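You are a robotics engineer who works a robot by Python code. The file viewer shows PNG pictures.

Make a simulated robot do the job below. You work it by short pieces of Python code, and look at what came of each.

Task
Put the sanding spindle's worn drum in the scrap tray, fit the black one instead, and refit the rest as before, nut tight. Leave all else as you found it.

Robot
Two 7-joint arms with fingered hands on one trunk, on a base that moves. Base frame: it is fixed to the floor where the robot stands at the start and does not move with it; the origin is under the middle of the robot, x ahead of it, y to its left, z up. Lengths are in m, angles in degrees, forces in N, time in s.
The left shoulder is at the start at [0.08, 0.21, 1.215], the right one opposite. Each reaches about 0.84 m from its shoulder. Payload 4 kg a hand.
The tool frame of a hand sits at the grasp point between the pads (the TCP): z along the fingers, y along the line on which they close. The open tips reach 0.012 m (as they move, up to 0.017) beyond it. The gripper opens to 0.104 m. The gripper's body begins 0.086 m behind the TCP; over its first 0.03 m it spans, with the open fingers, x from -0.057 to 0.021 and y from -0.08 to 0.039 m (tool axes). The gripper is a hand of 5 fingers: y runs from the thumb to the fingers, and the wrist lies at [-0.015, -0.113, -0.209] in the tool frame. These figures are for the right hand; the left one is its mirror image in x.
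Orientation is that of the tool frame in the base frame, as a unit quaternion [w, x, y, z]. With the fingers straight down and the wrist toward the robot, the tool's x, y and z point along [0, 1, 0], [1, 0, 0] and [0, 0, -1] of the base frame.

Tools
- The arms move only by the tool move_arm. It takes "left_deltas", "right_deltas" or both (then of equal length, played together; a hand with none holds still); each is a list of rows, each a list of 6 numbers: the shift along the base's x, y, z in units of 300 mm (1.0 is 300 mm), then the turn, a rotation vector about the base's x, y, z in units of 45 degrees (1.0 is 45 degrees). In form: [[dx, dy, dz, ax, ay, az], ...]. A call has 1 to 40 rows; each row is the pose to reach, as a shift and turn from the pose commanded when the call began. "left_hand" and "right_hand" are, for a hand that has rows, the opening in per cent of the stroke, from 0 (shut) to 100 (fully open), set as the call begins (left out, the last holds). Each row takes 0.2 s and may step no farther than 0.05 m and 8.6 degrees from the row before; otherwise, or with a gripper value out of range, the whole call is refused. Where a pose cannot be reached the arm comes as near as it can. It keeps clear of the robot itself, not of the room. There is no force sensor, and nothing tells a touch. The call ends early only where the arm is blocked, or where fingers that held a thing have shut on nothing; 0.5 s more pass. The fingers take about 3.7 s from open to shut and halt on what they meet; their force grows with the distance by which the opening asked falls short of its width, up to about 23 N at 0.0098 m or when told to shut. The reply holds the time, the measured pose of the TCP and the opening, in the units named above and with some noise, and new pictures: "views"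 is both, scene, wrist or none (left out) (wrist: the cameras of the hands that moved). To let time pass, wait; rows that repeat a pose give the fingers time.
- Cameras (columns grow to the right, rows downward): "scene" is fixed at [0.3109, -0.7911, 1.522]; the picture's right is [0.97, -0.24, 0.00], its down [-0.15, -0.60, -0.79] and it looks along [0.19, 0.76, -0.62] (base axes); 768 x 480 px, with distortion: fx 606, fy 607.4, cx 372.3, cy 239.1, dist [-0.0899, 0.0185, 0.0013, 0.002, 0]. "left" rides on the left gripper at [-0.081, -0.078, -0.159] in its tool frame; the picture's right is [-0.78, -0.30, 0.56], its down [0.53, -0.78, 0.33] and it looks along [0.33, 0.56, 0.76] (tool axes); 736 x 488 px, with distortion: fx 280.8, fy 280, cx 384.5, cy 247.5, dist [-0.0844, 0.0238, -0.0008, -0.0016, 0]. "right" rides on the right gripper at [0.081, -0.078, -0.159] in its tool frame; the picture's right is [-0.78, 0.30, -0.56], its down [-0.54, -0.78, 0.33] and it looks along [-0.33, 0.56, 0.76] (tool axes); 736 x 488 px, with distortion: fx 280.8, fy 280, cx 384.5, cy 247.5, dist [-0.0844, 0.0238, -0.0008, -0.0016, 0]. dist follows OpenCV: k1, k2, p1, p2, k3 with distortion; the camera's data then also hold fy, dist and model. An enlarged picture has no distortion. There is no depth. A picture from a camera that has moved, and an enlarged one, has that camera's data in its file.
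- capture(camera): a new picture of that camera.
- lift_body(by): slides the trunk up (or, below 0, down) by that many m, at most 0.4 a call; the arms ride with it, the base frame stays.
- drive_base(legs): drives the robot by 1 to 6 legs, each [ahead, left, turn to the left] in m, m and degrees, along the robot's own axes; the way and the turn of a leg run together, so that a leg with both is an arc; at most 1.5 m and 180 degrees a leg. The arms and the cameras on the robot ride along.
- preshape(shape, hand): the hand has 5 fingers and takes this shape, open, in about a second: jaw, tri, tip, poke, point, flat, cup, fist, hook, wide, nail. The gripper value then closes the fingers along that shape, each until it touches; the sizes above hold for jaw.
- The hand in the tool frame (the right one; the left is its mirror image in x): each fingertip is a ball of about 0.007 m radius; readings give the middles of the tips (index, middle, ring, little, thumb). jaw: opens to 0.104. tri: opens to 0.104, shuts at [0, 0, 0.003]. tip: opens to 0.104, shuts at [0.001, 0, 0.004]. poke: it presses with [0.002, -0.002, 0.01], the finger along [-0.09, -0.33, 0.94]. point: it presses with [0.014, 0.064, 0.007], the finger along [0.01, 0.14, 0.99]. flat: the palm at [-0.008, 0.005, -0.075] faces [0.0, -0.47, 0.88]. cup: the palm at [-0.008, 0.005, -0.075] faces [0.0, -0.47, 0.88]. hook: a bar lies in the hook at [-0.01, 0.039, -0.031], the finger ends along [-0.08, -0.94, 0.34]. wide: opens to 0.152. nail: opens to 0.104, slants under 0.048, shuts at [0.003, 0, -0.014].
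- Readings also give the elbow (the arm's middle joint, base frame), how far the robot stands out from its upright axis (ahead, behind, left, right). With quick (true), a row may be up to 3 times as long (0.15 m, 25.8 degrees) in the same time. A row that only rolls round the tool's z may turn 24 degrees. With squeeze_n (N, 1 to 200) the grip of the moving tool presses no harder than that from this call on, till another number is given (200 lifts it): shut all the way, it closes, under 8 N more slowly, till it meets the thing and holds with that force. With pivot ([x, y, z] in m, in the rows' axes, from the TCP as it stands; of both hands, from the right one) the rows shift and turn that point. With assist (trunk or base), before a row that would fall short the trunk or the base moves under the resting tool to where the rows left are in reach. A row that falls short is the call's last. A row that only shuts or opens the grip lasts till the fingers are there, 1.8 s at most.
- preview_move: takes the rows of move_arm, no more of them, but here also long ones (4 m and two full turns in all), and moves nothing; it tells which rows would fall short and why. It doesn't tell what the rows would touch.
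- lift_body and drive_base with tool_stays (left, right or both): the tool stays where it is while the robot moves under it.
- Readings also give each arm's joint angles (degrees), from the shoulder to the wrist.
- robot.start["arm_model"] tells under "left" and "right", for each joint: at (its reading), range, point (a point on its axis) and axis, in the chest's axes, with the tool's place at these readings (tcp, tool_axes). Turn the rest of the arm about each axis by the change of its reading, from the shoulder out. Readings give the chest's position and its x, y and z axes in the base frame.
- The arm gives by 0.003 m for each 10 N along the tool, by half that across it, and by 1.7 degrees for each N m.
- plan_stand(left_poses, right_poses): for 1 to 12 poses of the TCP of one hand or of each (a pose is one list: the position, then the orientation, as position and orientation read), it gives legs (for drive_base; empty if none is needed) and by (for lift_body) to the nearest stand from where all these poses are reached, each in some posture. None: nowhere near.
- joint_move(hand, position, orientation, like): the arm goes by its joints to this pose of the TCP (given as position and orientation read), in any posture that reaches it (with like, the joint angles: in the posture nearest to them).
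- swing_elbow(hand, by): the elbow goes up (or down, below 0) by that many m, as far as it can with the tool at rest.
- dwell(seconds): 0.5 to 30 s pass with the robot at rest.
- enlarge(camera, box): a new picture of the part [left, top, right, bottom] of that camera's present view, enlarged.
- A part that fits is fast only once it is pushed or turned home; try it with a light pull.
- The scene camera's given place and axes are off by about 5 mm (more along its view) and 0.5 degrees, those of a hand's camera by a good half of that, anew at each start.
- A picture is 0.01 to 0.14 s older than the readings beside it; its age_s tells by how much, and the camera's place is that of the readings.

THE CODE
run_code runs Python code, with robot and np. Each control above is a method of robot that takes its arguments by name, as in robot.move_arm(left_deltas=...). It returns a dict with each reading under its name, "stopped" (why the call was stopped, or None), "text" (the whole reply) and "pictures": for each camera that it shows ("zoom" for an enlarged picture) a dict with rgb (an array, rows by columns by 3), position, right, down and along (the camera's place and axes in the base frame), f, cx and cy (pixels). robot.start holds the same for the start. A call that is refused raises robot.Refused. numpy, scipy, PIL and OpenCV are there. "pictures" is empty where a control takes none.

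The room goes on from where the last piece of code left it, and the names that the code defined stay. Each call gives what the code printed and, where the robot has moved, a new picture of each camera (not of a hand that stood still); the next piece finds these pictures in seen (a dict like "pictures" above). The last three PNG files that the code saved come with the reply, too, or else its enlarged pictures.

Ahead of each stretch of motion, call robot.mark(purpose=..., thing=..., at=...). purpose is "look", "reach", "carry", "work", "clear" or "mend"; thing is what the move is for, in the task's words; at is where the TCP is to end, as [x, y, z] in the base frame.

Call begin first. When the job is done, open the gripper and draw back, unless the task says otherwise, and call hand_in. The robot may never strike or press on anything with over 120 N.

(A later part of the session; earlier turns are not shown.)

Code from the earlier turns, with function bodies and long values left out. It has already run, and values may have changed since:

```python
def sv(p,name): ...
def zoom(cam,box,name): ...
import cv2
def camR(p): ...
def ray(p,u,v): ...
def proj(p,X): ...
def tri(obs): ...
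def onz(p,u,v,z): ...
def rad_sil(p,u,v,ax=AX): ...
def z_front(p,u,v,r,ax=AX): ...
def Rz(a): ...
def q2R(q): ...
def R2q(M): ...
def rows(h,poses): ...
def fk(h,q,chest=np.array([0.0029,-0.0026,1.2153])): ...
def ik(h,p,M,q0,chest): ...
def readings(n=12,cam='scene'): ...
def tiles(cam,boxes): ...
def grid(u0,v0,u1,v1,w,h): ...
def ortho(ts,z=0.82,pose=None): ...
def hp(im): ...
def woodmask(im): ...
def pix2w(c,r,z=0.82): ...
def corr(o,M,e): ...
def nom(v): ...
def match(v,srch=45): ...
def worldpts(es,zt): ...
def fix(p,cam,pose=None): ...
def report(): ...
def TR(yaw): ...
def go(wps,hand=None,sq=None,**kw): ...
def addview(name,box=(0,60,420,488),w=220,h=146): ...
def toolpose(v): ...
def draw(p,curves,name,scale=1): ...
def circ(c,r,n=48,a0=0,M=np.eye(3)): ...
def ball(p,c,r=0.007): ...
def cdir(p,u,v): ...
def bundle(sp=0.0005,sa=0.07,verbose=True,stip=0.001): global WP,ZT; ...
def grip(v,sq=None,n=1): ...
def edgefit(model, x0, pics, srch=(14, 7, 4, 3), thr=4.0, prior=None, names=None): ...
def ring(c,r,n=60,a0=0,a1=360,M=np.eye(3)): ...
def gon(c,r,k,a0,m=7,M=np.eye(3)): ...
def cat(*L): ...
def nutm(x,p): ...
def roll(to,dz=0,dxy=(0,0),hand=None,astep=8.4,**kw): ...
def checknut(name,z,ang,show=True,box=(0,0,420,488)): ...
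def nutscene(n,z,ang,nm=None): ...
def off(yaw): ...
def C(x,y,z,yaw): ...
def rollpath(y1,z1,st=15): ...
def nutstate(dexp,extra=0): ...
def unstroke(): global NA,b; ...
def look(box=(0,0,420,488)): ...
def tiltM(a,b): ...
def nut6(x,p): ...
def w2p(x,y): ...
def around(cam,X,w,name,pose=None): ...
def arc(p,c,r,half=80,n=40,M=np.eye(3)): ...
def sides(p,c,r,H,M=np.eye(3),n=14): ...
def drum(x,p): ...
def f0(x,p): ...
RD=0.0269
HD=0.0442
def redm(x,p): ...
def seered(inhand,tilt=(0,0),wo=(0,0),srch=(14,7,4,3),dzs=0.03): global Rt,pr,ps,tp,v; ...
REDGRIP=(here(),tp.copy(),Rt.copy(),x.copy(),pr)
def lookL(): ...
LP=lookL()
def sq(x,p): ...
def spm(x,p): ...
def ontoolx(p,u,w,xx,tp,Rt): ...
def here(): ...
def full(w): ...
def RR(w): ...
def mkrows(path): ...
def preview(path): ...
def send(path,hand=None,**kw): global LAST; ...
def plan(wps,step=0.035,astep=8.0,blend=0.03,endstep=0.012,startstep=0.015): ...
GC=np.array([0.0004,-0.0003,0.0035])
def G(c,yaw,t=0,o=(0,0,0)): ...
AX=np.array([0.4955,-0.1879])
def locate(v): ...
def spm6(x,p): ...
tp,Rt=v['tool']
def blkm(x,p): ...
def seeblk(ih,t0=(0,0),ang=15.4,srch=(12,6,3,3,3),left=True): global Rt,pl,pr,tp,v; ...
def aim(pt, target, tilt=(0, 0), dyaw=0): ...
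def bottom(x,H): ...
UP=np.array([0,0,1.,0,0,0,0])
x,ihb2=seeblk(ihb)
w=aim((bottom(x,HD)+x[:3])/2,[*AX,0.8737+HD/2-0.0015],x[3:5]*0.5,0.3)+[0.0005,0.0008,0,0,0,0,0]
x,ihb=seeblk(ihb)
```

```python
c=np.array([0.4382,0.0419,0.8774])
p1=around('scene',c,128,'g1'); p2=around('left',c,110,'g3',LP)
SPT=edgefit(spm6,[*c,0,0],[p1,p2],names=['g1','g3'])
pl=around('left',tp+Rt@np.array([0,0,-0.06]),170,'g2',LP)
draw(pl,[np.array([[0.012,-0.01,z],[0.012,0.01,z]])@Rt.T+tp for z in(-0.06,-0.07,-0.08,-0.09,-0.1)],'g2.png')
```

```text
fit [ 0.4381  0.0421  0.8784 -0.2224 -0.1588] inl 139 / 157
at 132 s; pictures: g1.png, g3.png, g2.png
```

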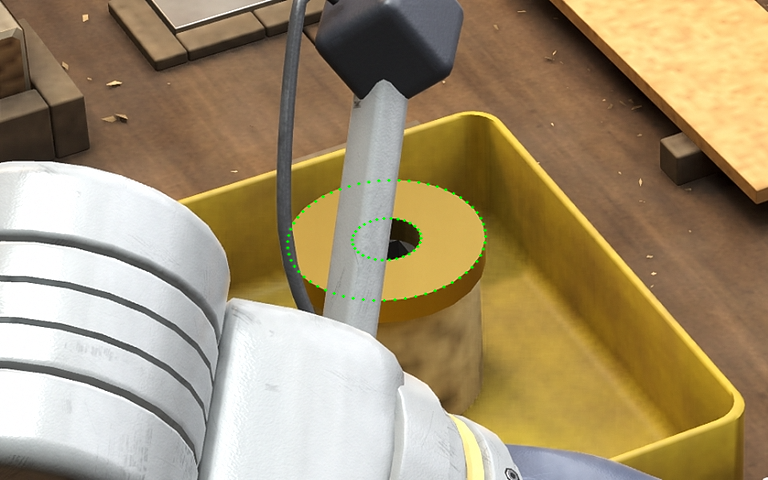

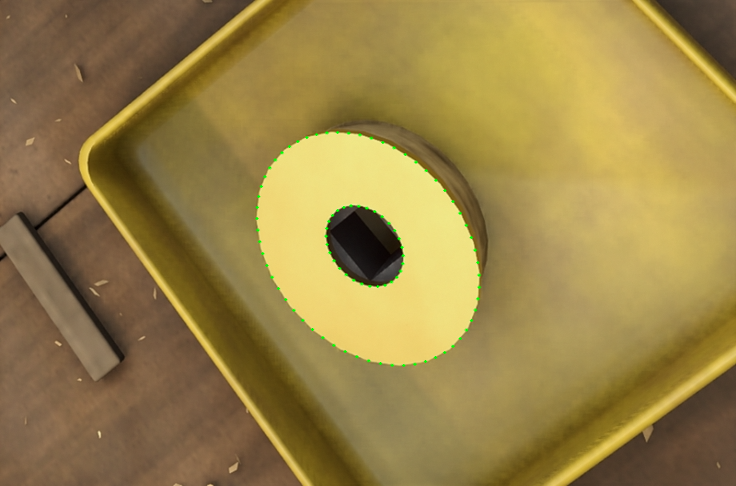

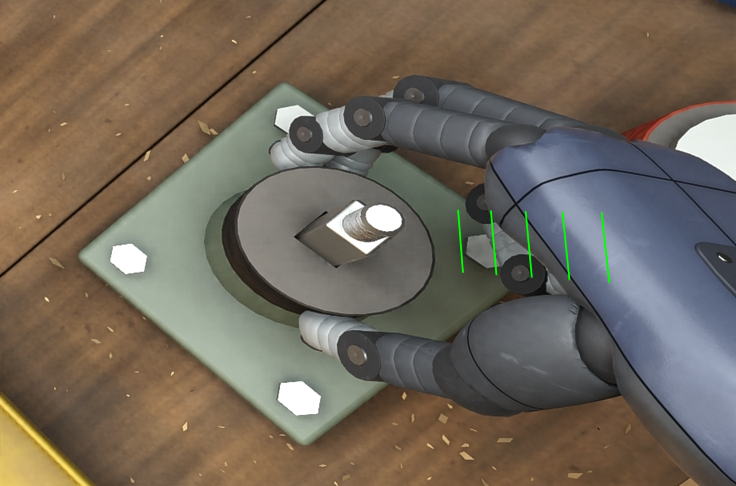

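```python
robot.mark(purpose='clear',thing='black drum',at=[*AX,1.04])
grip(68)
robot.mark(purpose='reach',thing='spacer',at=[0.438,0.042,0.878])
gs=G([SPT[0],SPT[1],0.8746],15,0,[0.0,0.0024,0.0018]); h=here()
W=[[h[0],h[1],1.05,-28,24],[0.46,-0.04,1.03,5,3],gs+UP*0.07,gs]
pa=plan(W,step=0.035,endstep=0.006,startstep=0.015,blend=0.03); print(len(pa),preview(pa))
r=send(pa,75); print(r['right_joint angles'],r['right_fingertips'])
v=look((0,0,620,488)); tp,Rt=v['tool']; print('grasp centre',tp+Rt@GC)
c=SPT[:3]; pr=around('right',c,220,'g2',v['pose']); ps=around('scene',c,128,'g1')
x=edgefit(spm6,[*c,0,0],[pr,ps],names=['g2','g1']); print((x[:3]-tp)@Rt*1000)
```

```text
t 134.2 cmd [  0.4966  -0.1913   0.8995 -35.4366  35.      -0.9559   0.3371] err mm [0.4 4.4 0.7] deg [ 0.17 -0.04 -0.05] w 0.07 
[[0.0098, 0.0428, 0.0038], [-0.0076, 0.042, 0.0043], [0.0002, -0.0444, 0.0039]]
17 every row is in reach
t 138.2 cmd [ 0.4385  0.0394  0.8763 15.      0.      0.      0.    ] err mm [-2.   1.1  2.2] deg [-0.09  0.07 -0.14] w 0.0765 
[15.4, 20.3, -77.5, 72.7, -10.3, -53.0, 55.3] [[0.0086, 0.0464, 0.0048], [-0.0077, 0.0455, 0.0042], [-0.0249, -0.0064, -0.0553], [-0.0362, -0.0078, -0.062], [-0.0004, -0.0466, 0.0036]]
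matches 24 tool [0.4363 0.0393 0.879 ] minus cmd [-2.15 -0.12  2.71] [0.02 0.13 0.1 ]
grasp centre [0.4359 0.0396 0.8755]
fit [ 0.4377  0.0417  0.8788 -0.0633 -0.0191] inl 165 / 172
[1.9597 1.9031 0.2023]
at 138 s; pictures: scene, right, g2.png, g1.png
```

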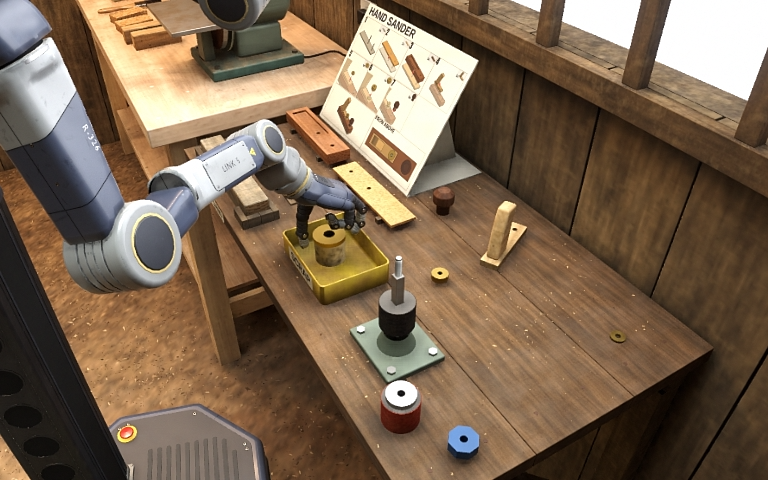

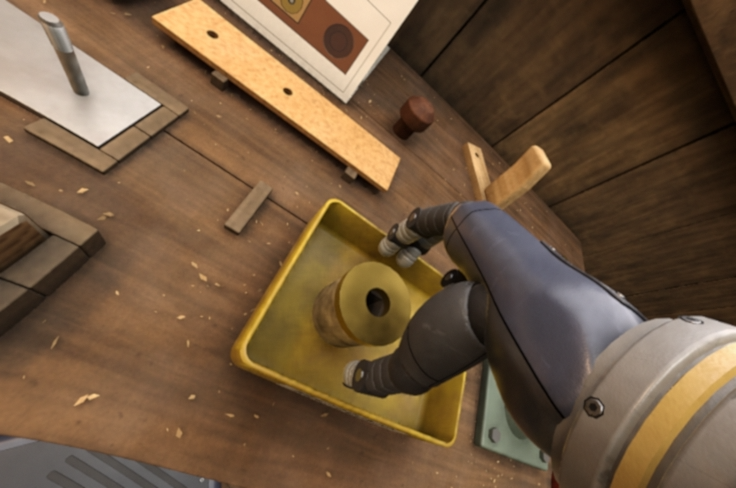

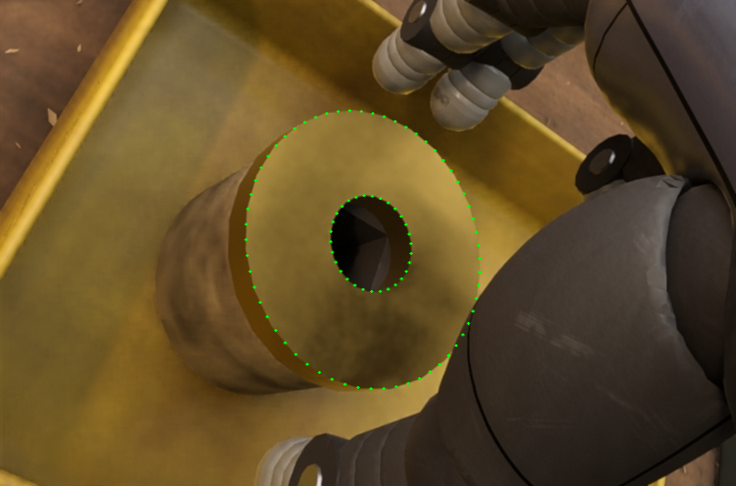

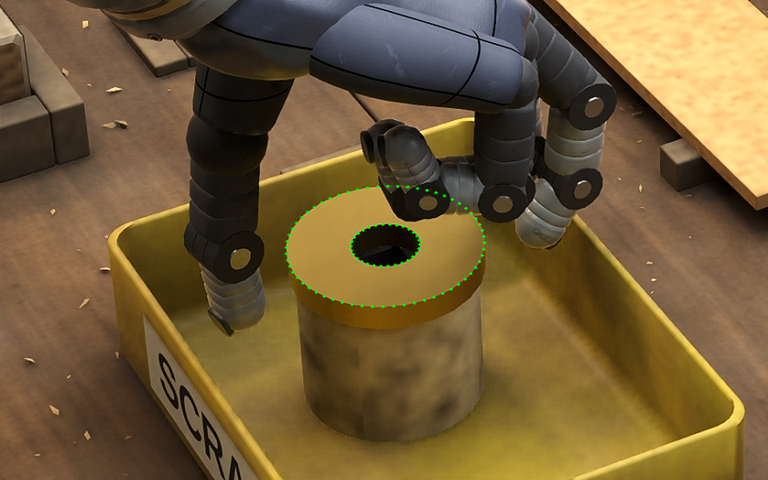

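```python
r=send([here()+[0.0018,0.002,-0.0007,0,0,0,0]],0,squeeze_n=11); print(r['right_fingertips'])
if r['right_grip_width']>0.057: r=grip(0)
def spm7(x,p):
    M=tiltM(x[3],x[4]); c=np.array(x[:3]); return cat(ring(c,0.0288,70,M=M),ring(c,0.01,30,M=M),arc(p,c-M[:,2]*0.008,0.0288,60,25,M))
def seesp(ih,left=False,box=(0,0,480,488),t0=(0,0)):
    global v,tp,Rt,pr,ps
    v=look(box); tp,Rt=v['tool']; c=tp+Rt@ih
    pr=around('right',c,200,'g2',v['pose']); ps=around('scene',c,128,'g1'); P=[pr,ps]
    x=edgefit(spm6,[*c,*t0],P,srch=(16,8,4)); x=edgefit(spm7,x,P,srch=(3,3),names=['g2','g1']); ih=(x[:3]-tp)@Rt; bt=bottom(x,0.008)
    print('in hand',ih*1000,'bottom',bt,'off axis mm',(bt[:2]-AX)*1000); return x,ih
x,ihs=seesp(np.array([0.0004,-0.0004,-0.0005]),box=(0,0,620,488))
```

```text
t 138.9 cmd [ 0.4403  0.0414  0.8756 15.      0.      0.      0.    ] err mm [-1.8  0.7  2.5] deg [-0.09  0.07 -0.14] w 0.0601 
[[0.0087, 0.0348, 0.0042], [-0.0083, 0.0368, 0.0044], [-0.0249, -0.0064, -0.0553], [-0.0362, -0.0078, -0.062], [0.0004, -0.0377, 0.0021]]
t 139.6 cmd [ 0.4403  0.0414  0.8756 15.      0.      0.      0.    ] err mm [-1.7  0.7  2.5] deg [-0.09  0.07 -0.14] w 0.0514 
[[0.0086, 0.0312, 0.0032], [-0.0093, 0.031, 0.0046], [0.0001, -0.0373, 0.0028]]
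matches 20 tool [0.4387 0.0416 0.8771] minus cmd [-1.64  0.2   1.45] [ 0.01  0.05 -0.  ]
fit [ 0.4376  0.0421  0.8784 -0.0371  0.0787] inl 140 / 161
fit [ 0.4376  0.0421  0.8784 -0.0378  0.1183] inl 200 / 216
in hand [ 0.7821 -0.8799 -1.3471] bottom [0.4376 0.0421 0.8704] off axis mm [-57.9043 230.0391]
at 140 s; pictures: scene, right, g2.png, g1.png
```

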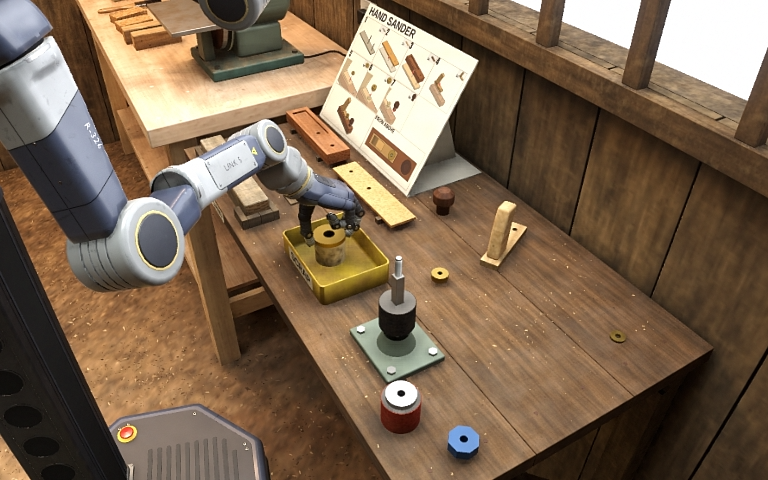

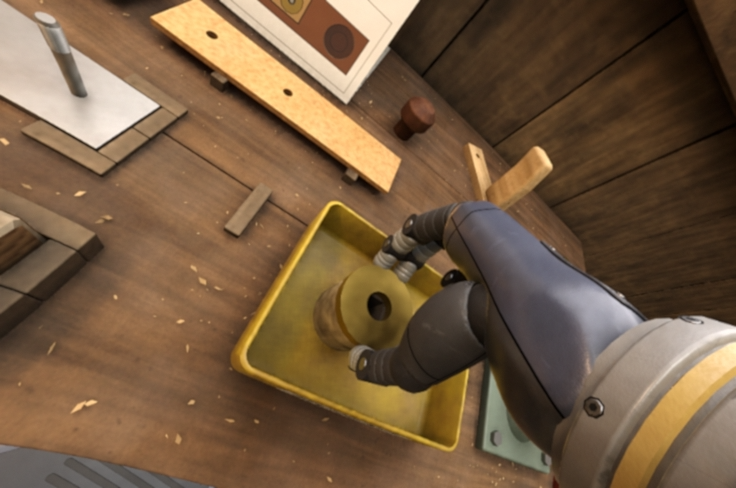

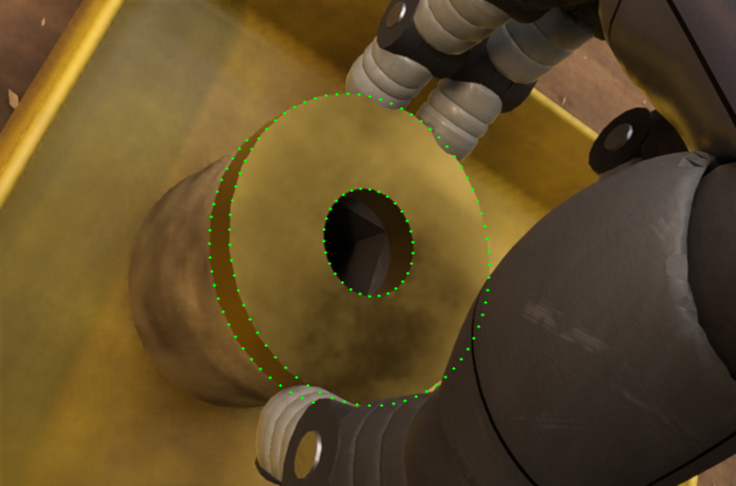

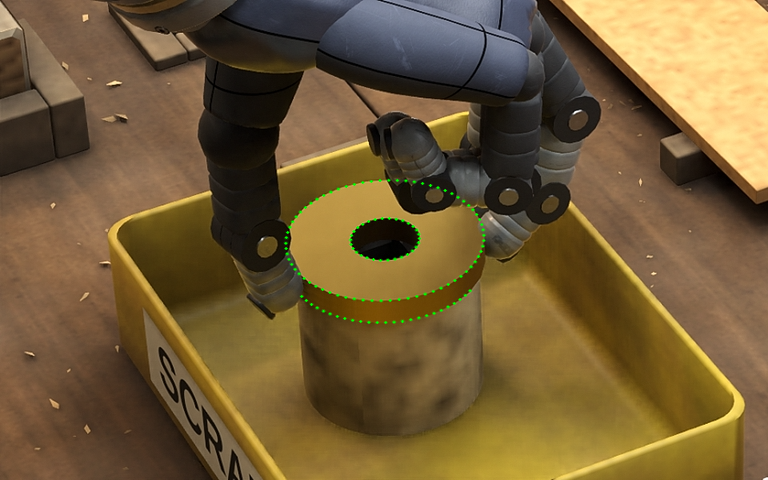

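```python
robot.mark(purpose='carry',thing='spacer',at=[*AX,0.925])
h=here()
r=go([h+UP*0.05,[0.47,-0.07,1.03,15],[0.4985,-0.1900,1.035,15],[0.4985,-0.1900,1.013,15]][:2],step=0.03,startstep=0.007,endstep=0.025)
x,ihs=seesp(ihs)
```

```text
t 141.9 cmd [ 0.47 -0.07  1.03 15.    0.    0.    0.  ] err mm [-0.1  1.9 -0.7] deg [-0.09  0.07 -0.14] w 0.048 
matches 64 tool [ 0.4702 -0.0684  1.0288] minus cmd [ 0.19  1.58 -1.2 ] [-0.01  0.   -0.02]
fit [ 0.4695 -0.067   1.0301  0.4586  0.4518] inl 144 / 156
fit [ 0.4695 -0.067   1.0301  0.4479  0.488 ] inl 196 / 220
in hand [ 1.514  -0.3154 -1.2646] bottom [ 0.4694 -0.067   1.0221] off axis mm [-26.0733 120.9227]
at 142 s; pictures: scene, right, g2.png, g1.png
```

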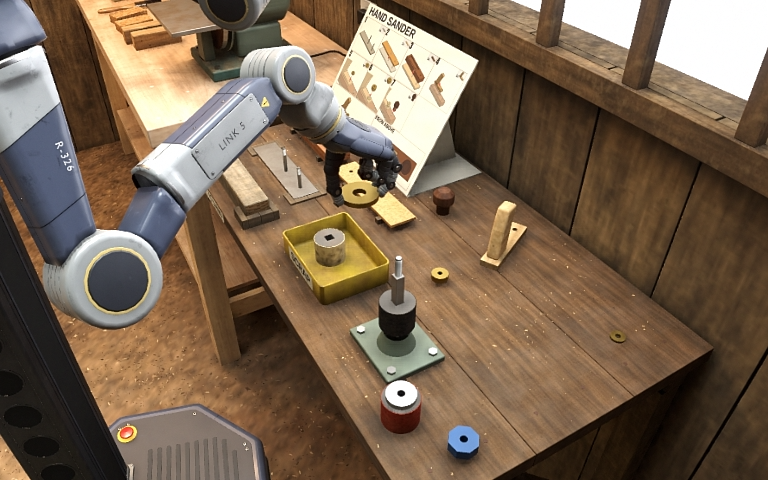

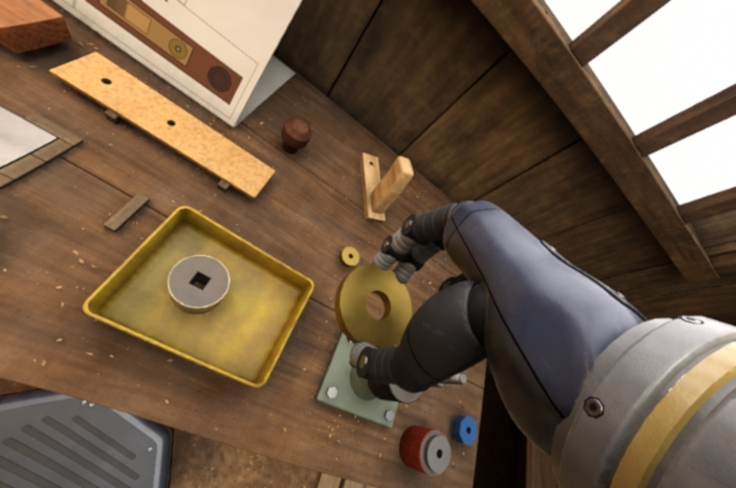

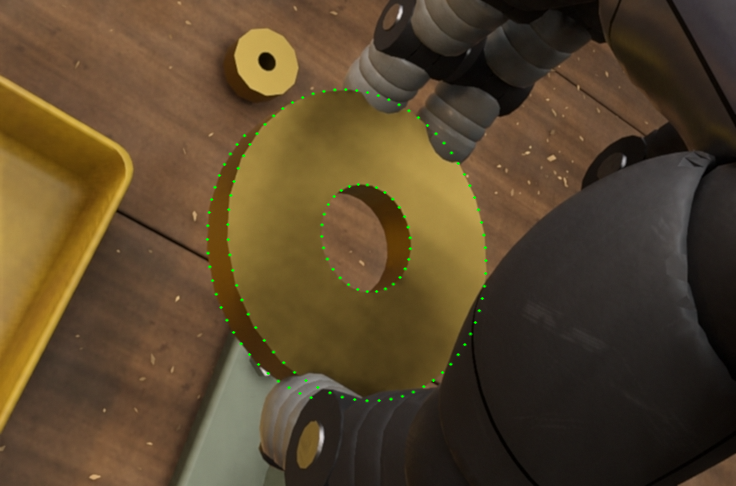

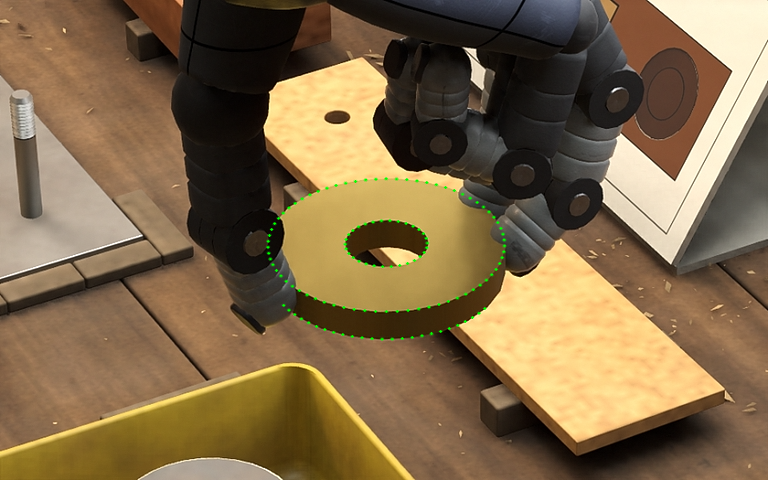

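```python
w=aim(bottom(x,0.008),[*AX,0.971],x[3:5])+[0.0018,0.0002,-0.0015,0,0,0,0]
r=go([np.r_[w[:2],1.03,w[3:]],w],step=0.025,startstep=0.02,endstep=0.005,blend=0.015)
x,ihs=seesp(ihs)
```

```text
t 144.2 cmd [ 0.4978 -0.1907  0.9775 15.      0.     -0.4479 -0.4881] err mm [-1.6  1.5  1.9] deg [-0.15  0.08 -0.05] w 0.048 
matches 138 tool [ 0.4966 -0.1888  0.9795] minus cmd [-1.23  1.85  2.05] [-0.04  0.19 -0.  ]
fit [ 0.496  -0.1875  0.9805 -0.0744  0.1083] inl 120 / 150
fit [ 0.496  -0.1875  0.9805 -0.0492  0.1123] inl 171 / 203
in hand [ 1.4131 -0.2419 -1.0149] bottom [ 0.496  -0.1875  0.9725] off axis mm [0.4679 0.3855]
at 144 s; pictures: scene, right, g2.png, g1.png
```

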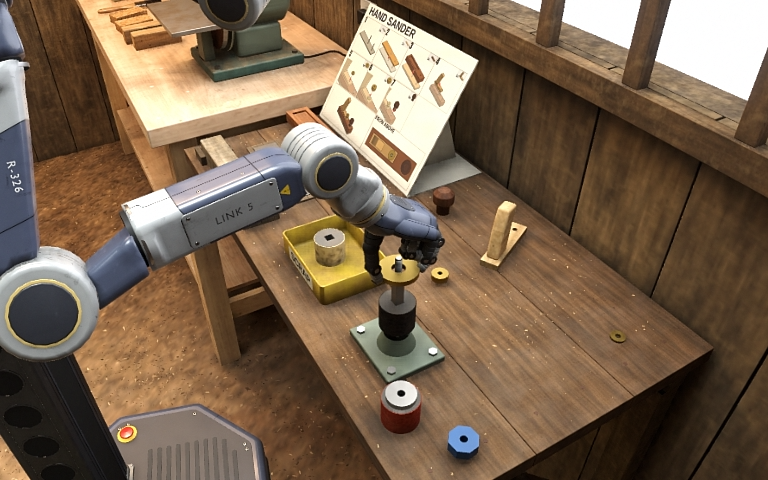

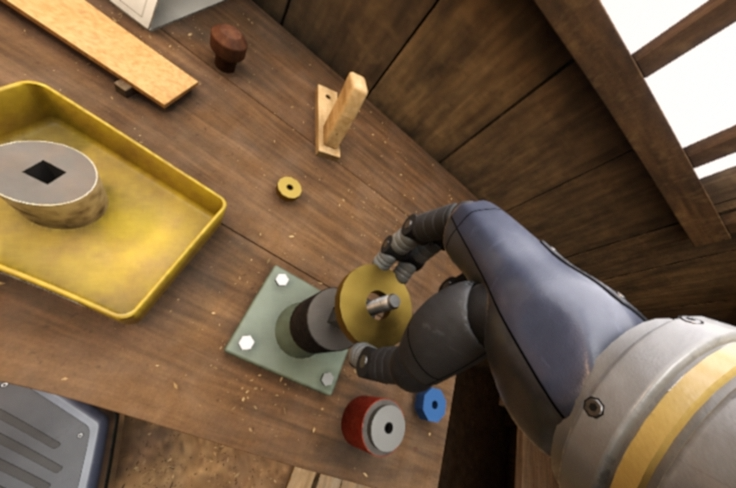

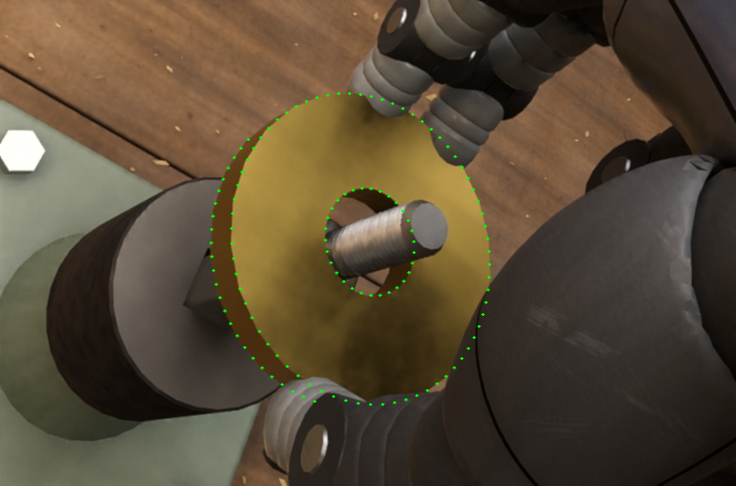

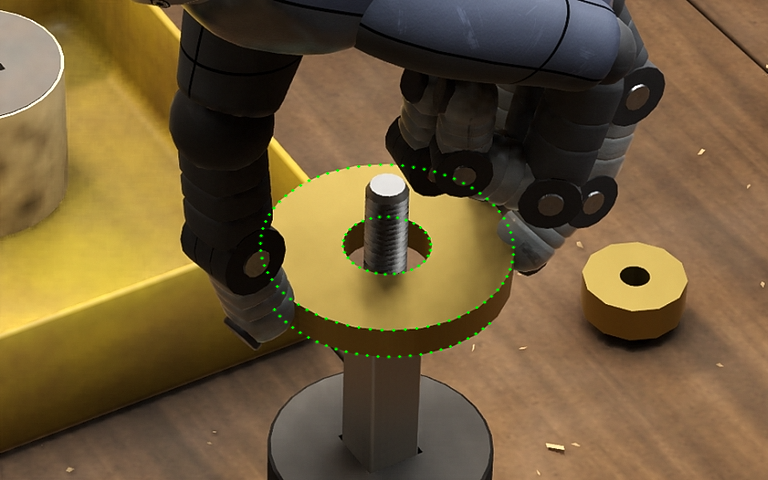

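```python
w=aim(bottom(x,0.008),[*AX,0.9635])
r=send([w+UP*d for d in(0.007,0.0045,0.002,0)])
x,ihs=seesp(ihs)
```

```text
t 145.5 cmd [ 0.4973 -0.1911  0.9685 15.      0.     -0.4479 -0.4881] err mm [-0.3  1.2  0.5] deg [-0.24  0.15  0.11] w 0.0477 
matches 142 tool [ 0.4959 -0.1899  0.969 ] minus cmd [-1.44  1.21  0.57] [-0.07  0.16  0.01]
fit [ 0.495  -0.1885  0.9699 -1.3051 -0.1939] inl 107 / 147
fit [ 0.495  -0.1884  0.9699 -1.3105 -0.2063] inl 162 / 194
in hand [ 1.5738 -0.4638 -0.9302] bottom [ 0.4951 -0.1886  0.9619] off axis mm [-0.4258 -0.7252]
at 145 s; pictures: scene, right, g2.png, g1.png
```

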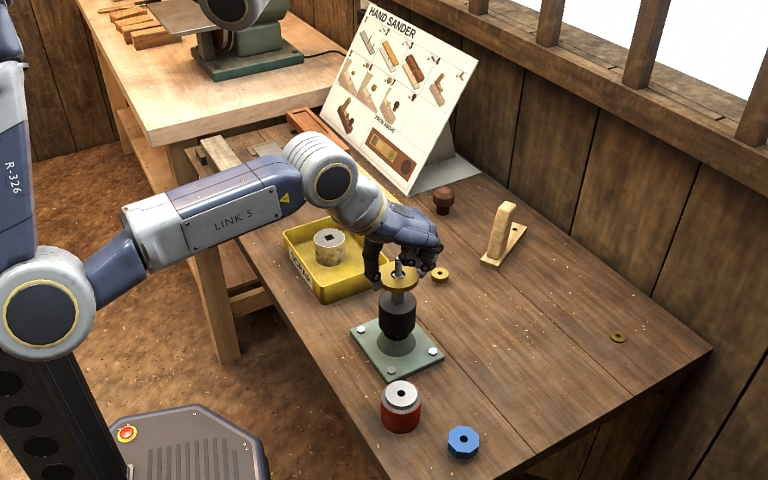

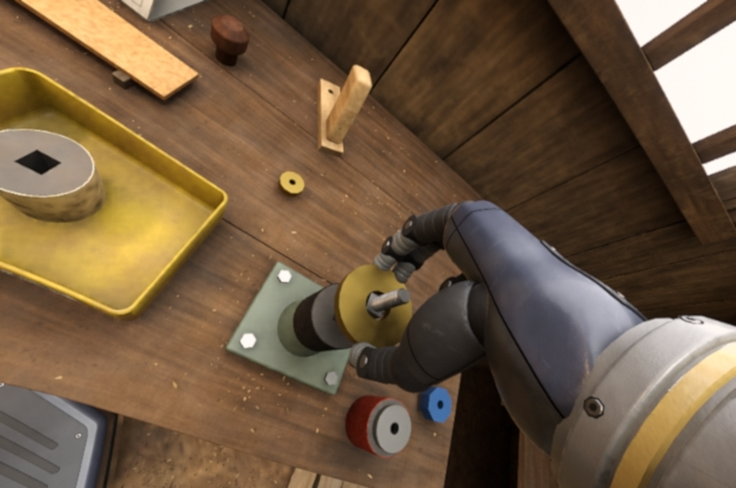

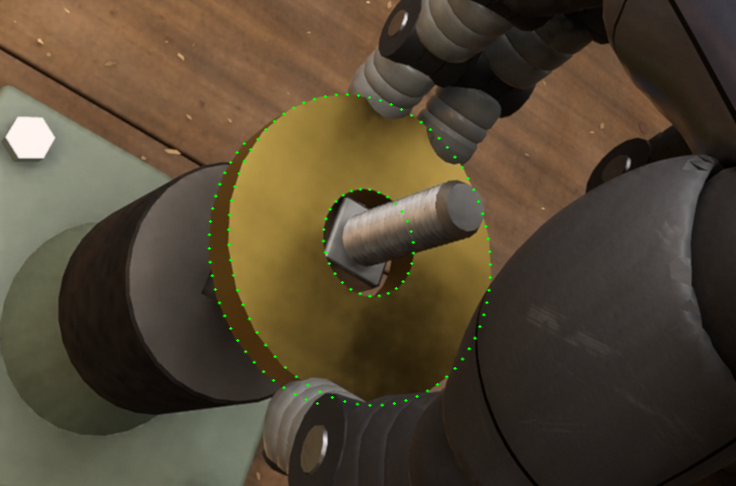

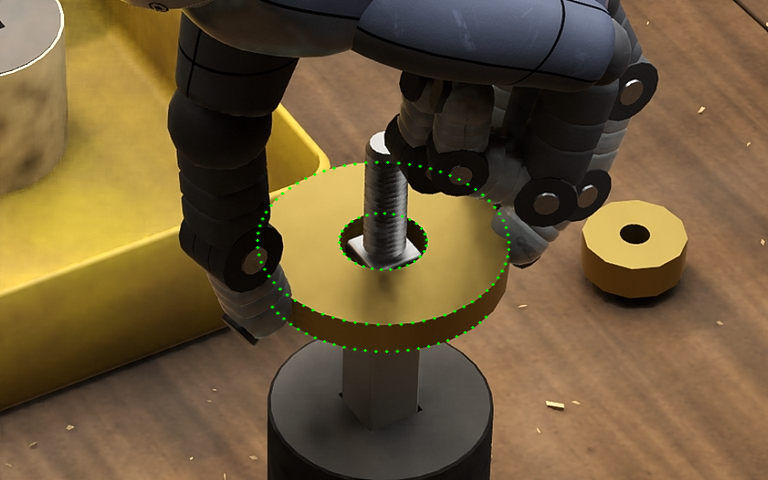

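```python
w=aim(bottom(x,0.008),[*AX,0.9182],x[3:5]*0.5)
r=go([w+UP*0.036,w],step=0.011,startstep=0.007,endstep=0.004)
x,ihs=seesp(ihs)
```

```text
t 146.9 cmd [ 0.4978 -0.1904  0.9247 15.      0.      0.2073 -0.3849] err mm [-2.7  0.9  1.5] deg [-0.16  0.06 -0.05] w 0.0477 
matches 131 tool [ 0.4954 -0.1903  0.9261] minus cmd [-2.39  0.14  1.41] [-0.15  0.01  0.04]
fit [ 0.4946 -0.1887  0.927  -0.3092 -0.0458] inl 102 / 131
fit [ 0.4945 -0.1886  0.927  -0.2586  0.0913] inl 150 / 174
in hand [ 1.7933 -0.409  -0.904 ] bottom [ 0.4945 -0.1887  0.919 ] off axis mm [-0.9843 -0.7786]
at 147 s; pictures: scene, right, g2.png, g1.png
```

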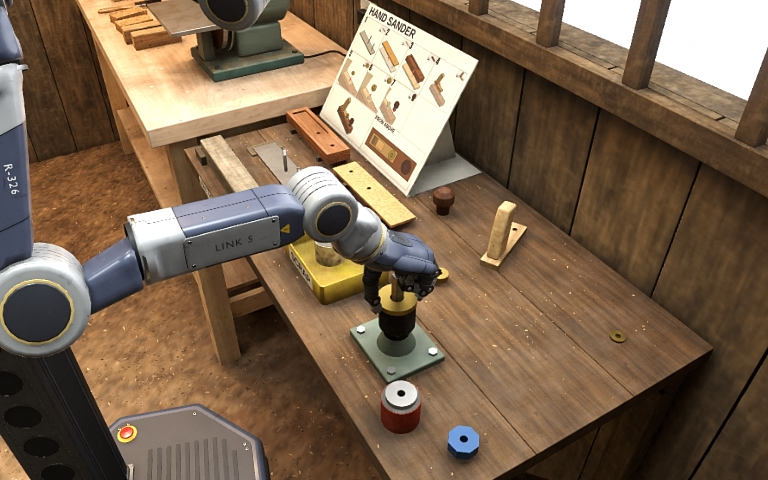

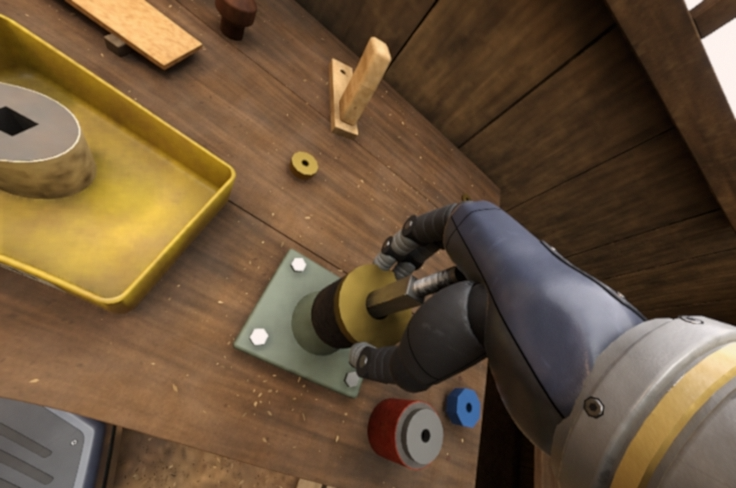

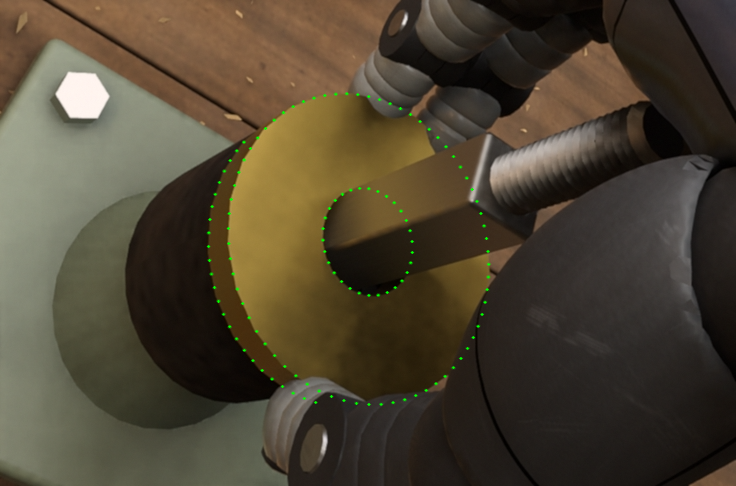

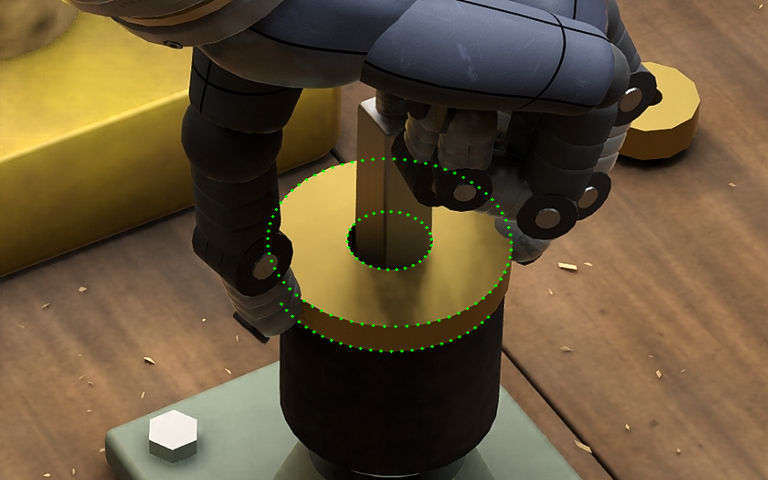

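```python
robot.mark(purpose='clear',thing='spacer',at=[*AX,1.03])
h=here()+[0.0008,0.0007,-0.0008,0,0,0,0]
r=send([h,h,h,h],70); print(r['right_fingertips'])
if r['right_grip_width']<0.066: r=grip(70)
c=np.array([0.4673,-0.3125,0.8655])
robot.mark(purpose='reach',thing='red drum with washer',at=[0.467,-0.313,0.855])
p1=around('scene',c-[0,0,0.01],128,'g1'); v=look((0,0,480,488)); p2=around('right',c-[0,0,0.01],130,'g2',v['pose'])
xr=edgefit(redm,[*c,0,0,0,0],[p1,p2],srch=(8,4,3),prior=lambda y:y[3:5]/0.01)
gr=G([xr[0],xr[1],0.8512],15,0,[-0.0005,0.0022,0.0012]); h=here()
W=[np.r_[h[:2],1.04,15],np.r_[gr[:2],1.03,15],gr]
r=go(W,hand=70,step=0.035,endstep=0.007,blend=0.025)
def seered(inhand,tilt=(0,0),wo=(0,0),srch=(14,7,4,3),dzs=0.03):
    global v,tp,Rt,pr,ps
    v=look((0,0,480,488)); tp,Rt=v['tool']; c=tp+Rt@inhand if np.linalg.norm(inhand)<0.2 else inhand
    pr=around('right',c-[0,0,0.01],170,'g2',v['pose']); ps=around('scene',c-[0,0,dzs],128,'g1')
    x=edgefit(redm,[*c,*tilt,*wo],[pr,ps],srch=srch,names=['g2','g1']); ih=(x[:3]-tp)@Rt; bt=bottom(x,HD)
    print('in hand',ih*1000,'bottom',bt,'off axis mm',(bt[:2]-AX)*1000,'top',(x[:2]-AX)*1000,'washer',(x[:2]+x[5:7]-AX)*1000); return x,ih
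x,ih=seered(xr[:3],dzs=0.01,srch=(6,3,3))
```

```text
t 148.2 cmd [ 0.4986 -0.1897  0.9239 15.      0.      0.2073 -0.3849] err mm [-2.1  0.3  1.6] deg [ 0.18 -0.05 -0.14] w 0.0727 
[[0.0092, 0.044, 0.004], [-0.0085, 0.043, 0.0043], [-0.0249, -0.0066, -0.0582], [-0.0354, -0.0079, -0.0642], [0.0005, -0.0452, 0.0027]]
matches 137 tool [ 0.4961 -0.1899  0.9247] minus cmd [-2.44 -0.2   0.81] [ 0.17  0.06 -0.02]
fit [ 0.4667 -0.3123  0.8659  0.0017 -0.0003 -0.      0.0001] inl 302 / 330
t 151.9 cmd [ 0.4676 -0.3148  0.8535 15.      0.      0.      0.    ] err mm [-0.4  0.7  0.1] deg [-0.11  0.23 -0.14] w 0.0724 
matches 128 tool [ 0.4664 -0.3142  0.8531] minus cmd [-1.28  0.6  -0.43] [ 0.09  0.2  -0.07]
fit [ 0.4668 -0.3122  0.8657  0.0291  0.0707 -0.0001  0.0001] inl 245 / 264
in hand [  1.8366   0.9288 -12.6596] bottom [ 0.4668 -0.3122  0.8215] off axis mm [ -28.7167 -124.272 ] top [ -28.6622 -124.2944] washer [ -28.7306 -124.219 ]
at 152 s; pictures: scene, right, g2.png, g1.png
```

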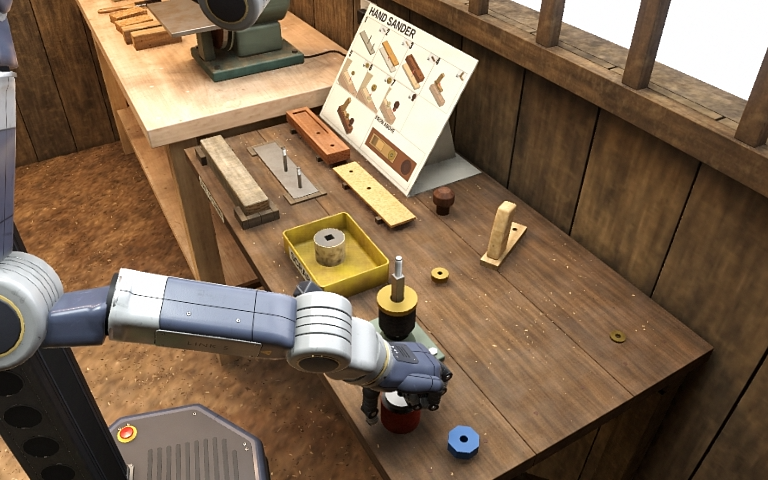

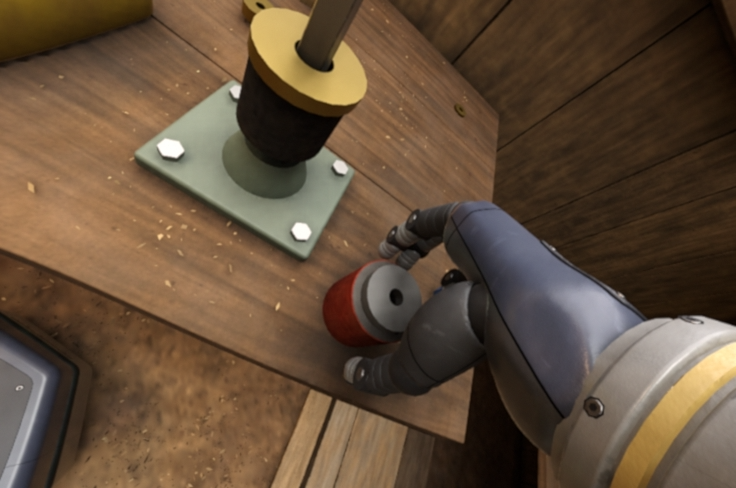

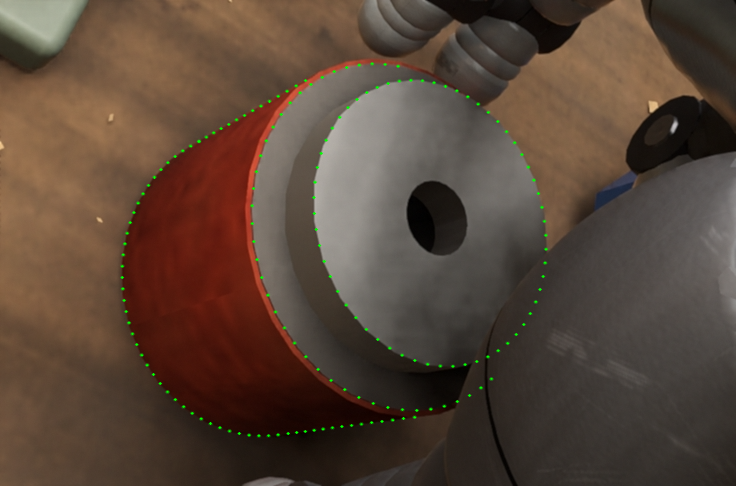

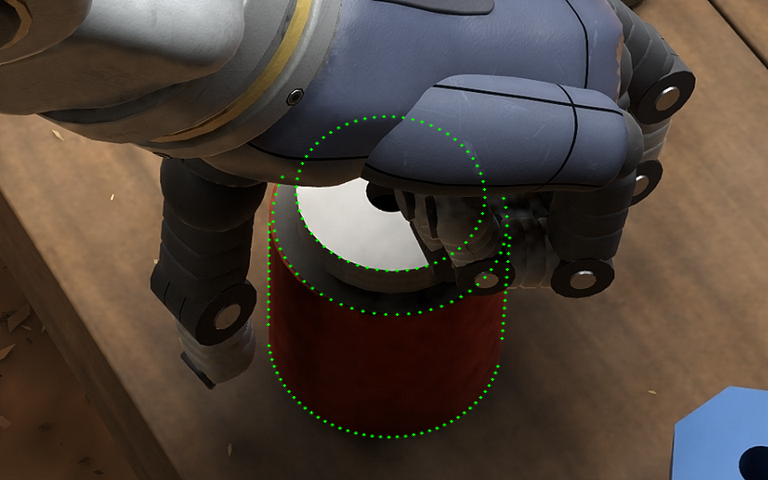

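```python
def unwrap(p,x,a0,a1):
    M=tiltM(x[3],x[4]); A,Hh=np.meshgrid(np.radians(np.arange(a0,a1,0.25)),np.linspace(0.004,0.040,150))
    P=np.stack([RD*np.cos(A),RD*np.sin(A),-Hh],-1).reshape(-1,3)@M.T+x[:3]; uv=proj(p,P).reshape(A.shape+(2,)).astype('f4')
    g=np.log(cv2.remap(p['rgb'][...,0].astype('f4'),uv[...,0],uv[...,1],cv2.INTER_LINEAR)+8)
    return cv2.GaussianBlur(g,(0,0),2)-cv2.GaussianBlur(g,(0,0),14)
def redrot(x,pr,ps):
    out=[]
    for pa,pb_,a0,a1 in((REDGRIP[4],pr,105,160),(fix('a1','scene'),ps,-130,-70)):
        A=unwrap(pa,REDGRIP[3],a0,a1); B=unwrap(pb_,x,a0-12,a1+12); res=cv2.matchTemplate(B,A[8:-8,8:-8],cv2.TM_CCOEFF_NORMED); _,mx,_,(i,j)=cv2.minMaxLoc(res); out.append(((i-8)*0.25-12,round(mx,2),j-8))
    print('rotation vs as found',out); return out
redrot(x,pr,ps)
r=send([here()+[0.001,0.0013,0.001,0,0,0,0]],0,squeeze_n=14)
if r['right_grip_width']>0.050: r=grip(0)
x,ih=seered(x[:3],dzs=0.01); ro=redrot(x,pr,ps)
robot.mark(purpose='carry',thing='red drum with washer',at=[*AX,0.959])
w=aim(bottom(x,HD),[*AX,1.005],(0,0),-ro[0][0] if ro[0][1]>0.5 else 0)+[0.0008,-0.0005,-0.001,0,0,0,0]; h=here()
r=go([np.r_[h[:2],1.062,w[3:]],np.r_[w[:2],1.062,w[3:]],w],step=0.03,startstep=0.008,endstep=0.006,blend=0.05)
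x,ih=seered(ih); ro=redrot(x,pr,ps)
```

```text
rotation vs as found [(-0.5, 0.83, 0), (-1.0, 0.8, 0)]
t 152.6 cmd [ 0.4686 -0.3135  0.8545 15.      0.      0.      0.    ] err mm [-0.7  1.   1.2] deg [-0.09  0.07 -0.14] w 0.0591 
t 153.3 cmd [ 0.4686 -0.3135  0.8545 15.      0.      0.      0.    ] err mm [-0.5  0.9  1.1] deg [-0.11  0.23 -0.14] w 0.049 
[[0.0091, 0.03, 0.0043], [-0.0088, 0.0302, 0.0043], [0.0001, -0.0349, 0.0021]]
matches 128 tool [ 0.4676 -0.3124  0.8551] minus cmd [-1.05  1.08  0.62] [ 0.1   0.22 -0.08]
fit [ 0.4656 -0.3121  0.8656 -0.1608 -1.0262  0.0009 -0.0002] inl 173 / 239
in hand [  0.8591  -1.8569 -10.4883] bottom [ 0.4664 -0.3122  0.8214] off axis mm [ -29.0877 -124.2956] top [ -29.8793 -124.1716] washer [ -29.0003 -124.3434]
rotation vs as found [(-0.5, 0.8, -4), (-0.25, 0.75, -1)]
t 156.5 cmd [ 0.4985 -0.1897  1.0371 15.5     0.      0.      0.    ] err mm [-4.1  2.8  2.3] deg [-0.02  0.16 -0.23] w 0.045 
matches 155 tool [ 0.4947 -0.1871  1.0382] minus cmd [-3.8   2.54  1.08] [ 0.04  0.16 -0.17]
fit [ 0.4934 -0.1871  1.0488  1.2387  0.0959 -0.0001  0.    ] inl 232 / 263
in hand [  0.404   -1.3511 -10.6355] bottom [ 0.4933 -0.1862  1.0046] off axis mm [-2.2189  1.7389] top [-2.1449  0.7834] washer [-2.2862  0.8105]
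rotation vs as found [(0.5, 0.83, 0), (0.0, 0.85, 0)]
at 156 s; pictures: scene, right, g2.png, g1.png
```

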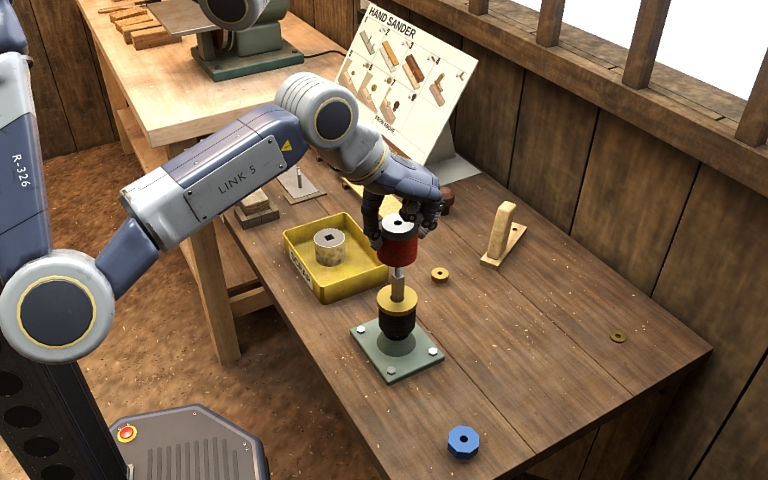

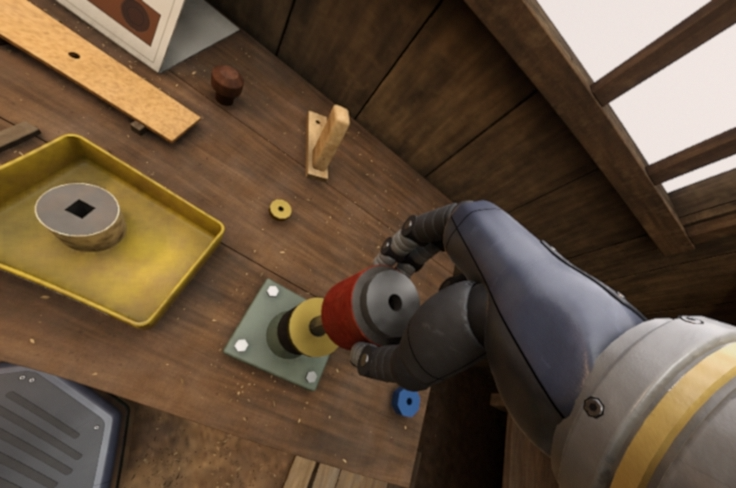

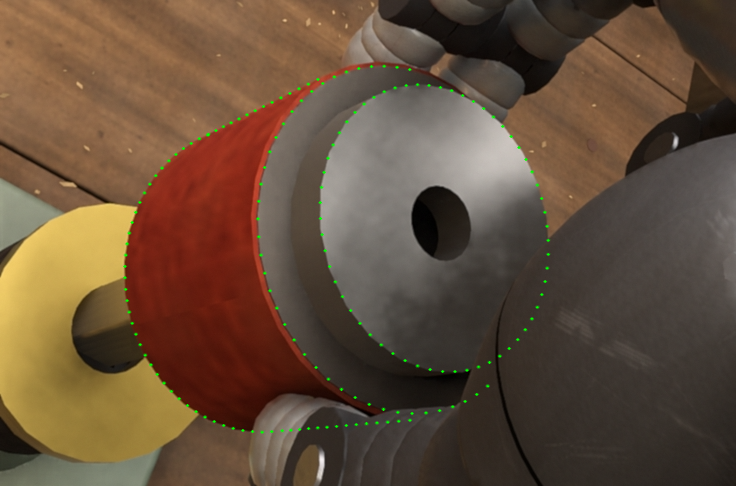

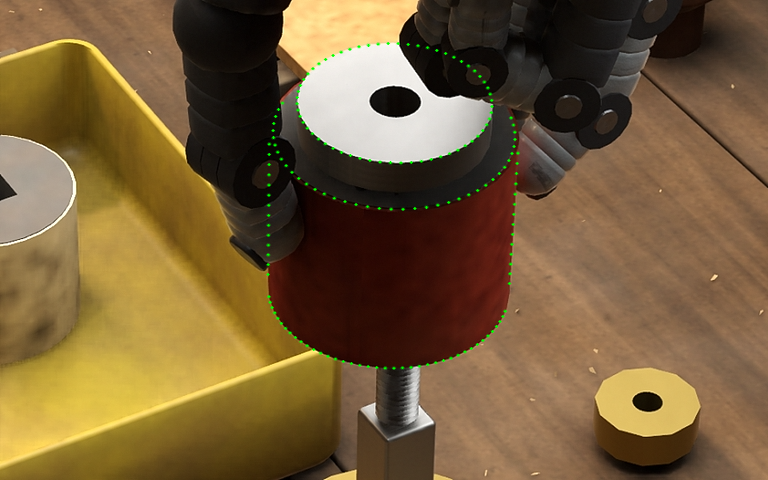

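```python
w=aim(bottom(x,HD),[*AX,0.9705],x[3:5],-0.25); e=np.array([-0.0008,0.0004,0,0,0,0,0])
r=send([w+UP*d+e*(1-d/0.034) for d in(0.0315,0.026,0.017,0.008,0.002,0)])
x,ih=seered(ih); ro=redrot(x,pr,ps)
```

```text
t 158.2 cmd [ 0.4999 -0.1903  1.003  15.25    0.     -1.2387 -0.0959] err mm [-3.1  1.3  3.2] deg [0.18 0.04 0.02] w 0.045 
matches 150 tool [ 0.4973 -0.189   1.0046] minus cmd [-2.59  1.29  1.57] [0.24 0.04 0.09]
fit [ 0.4958 -0.1882  1.0152  0.2277  0.0488 -0.0001  0.    ] inl 231 / 270
in hand [  0.9717  -1.2692 -10.7044] bottom [ 0.4958 -0.188   0.9711] off axis mm [ 0.2769 -0.1459] top [ 0.3146 -0.3215] washer [ 0.2163 -0.286 ]
rotation vs as found [(-0.75, 0.87, 0), (-1.25, 0.92, 0)]
at 158 s; pictures: scene, right, g2.png, g1.png
```

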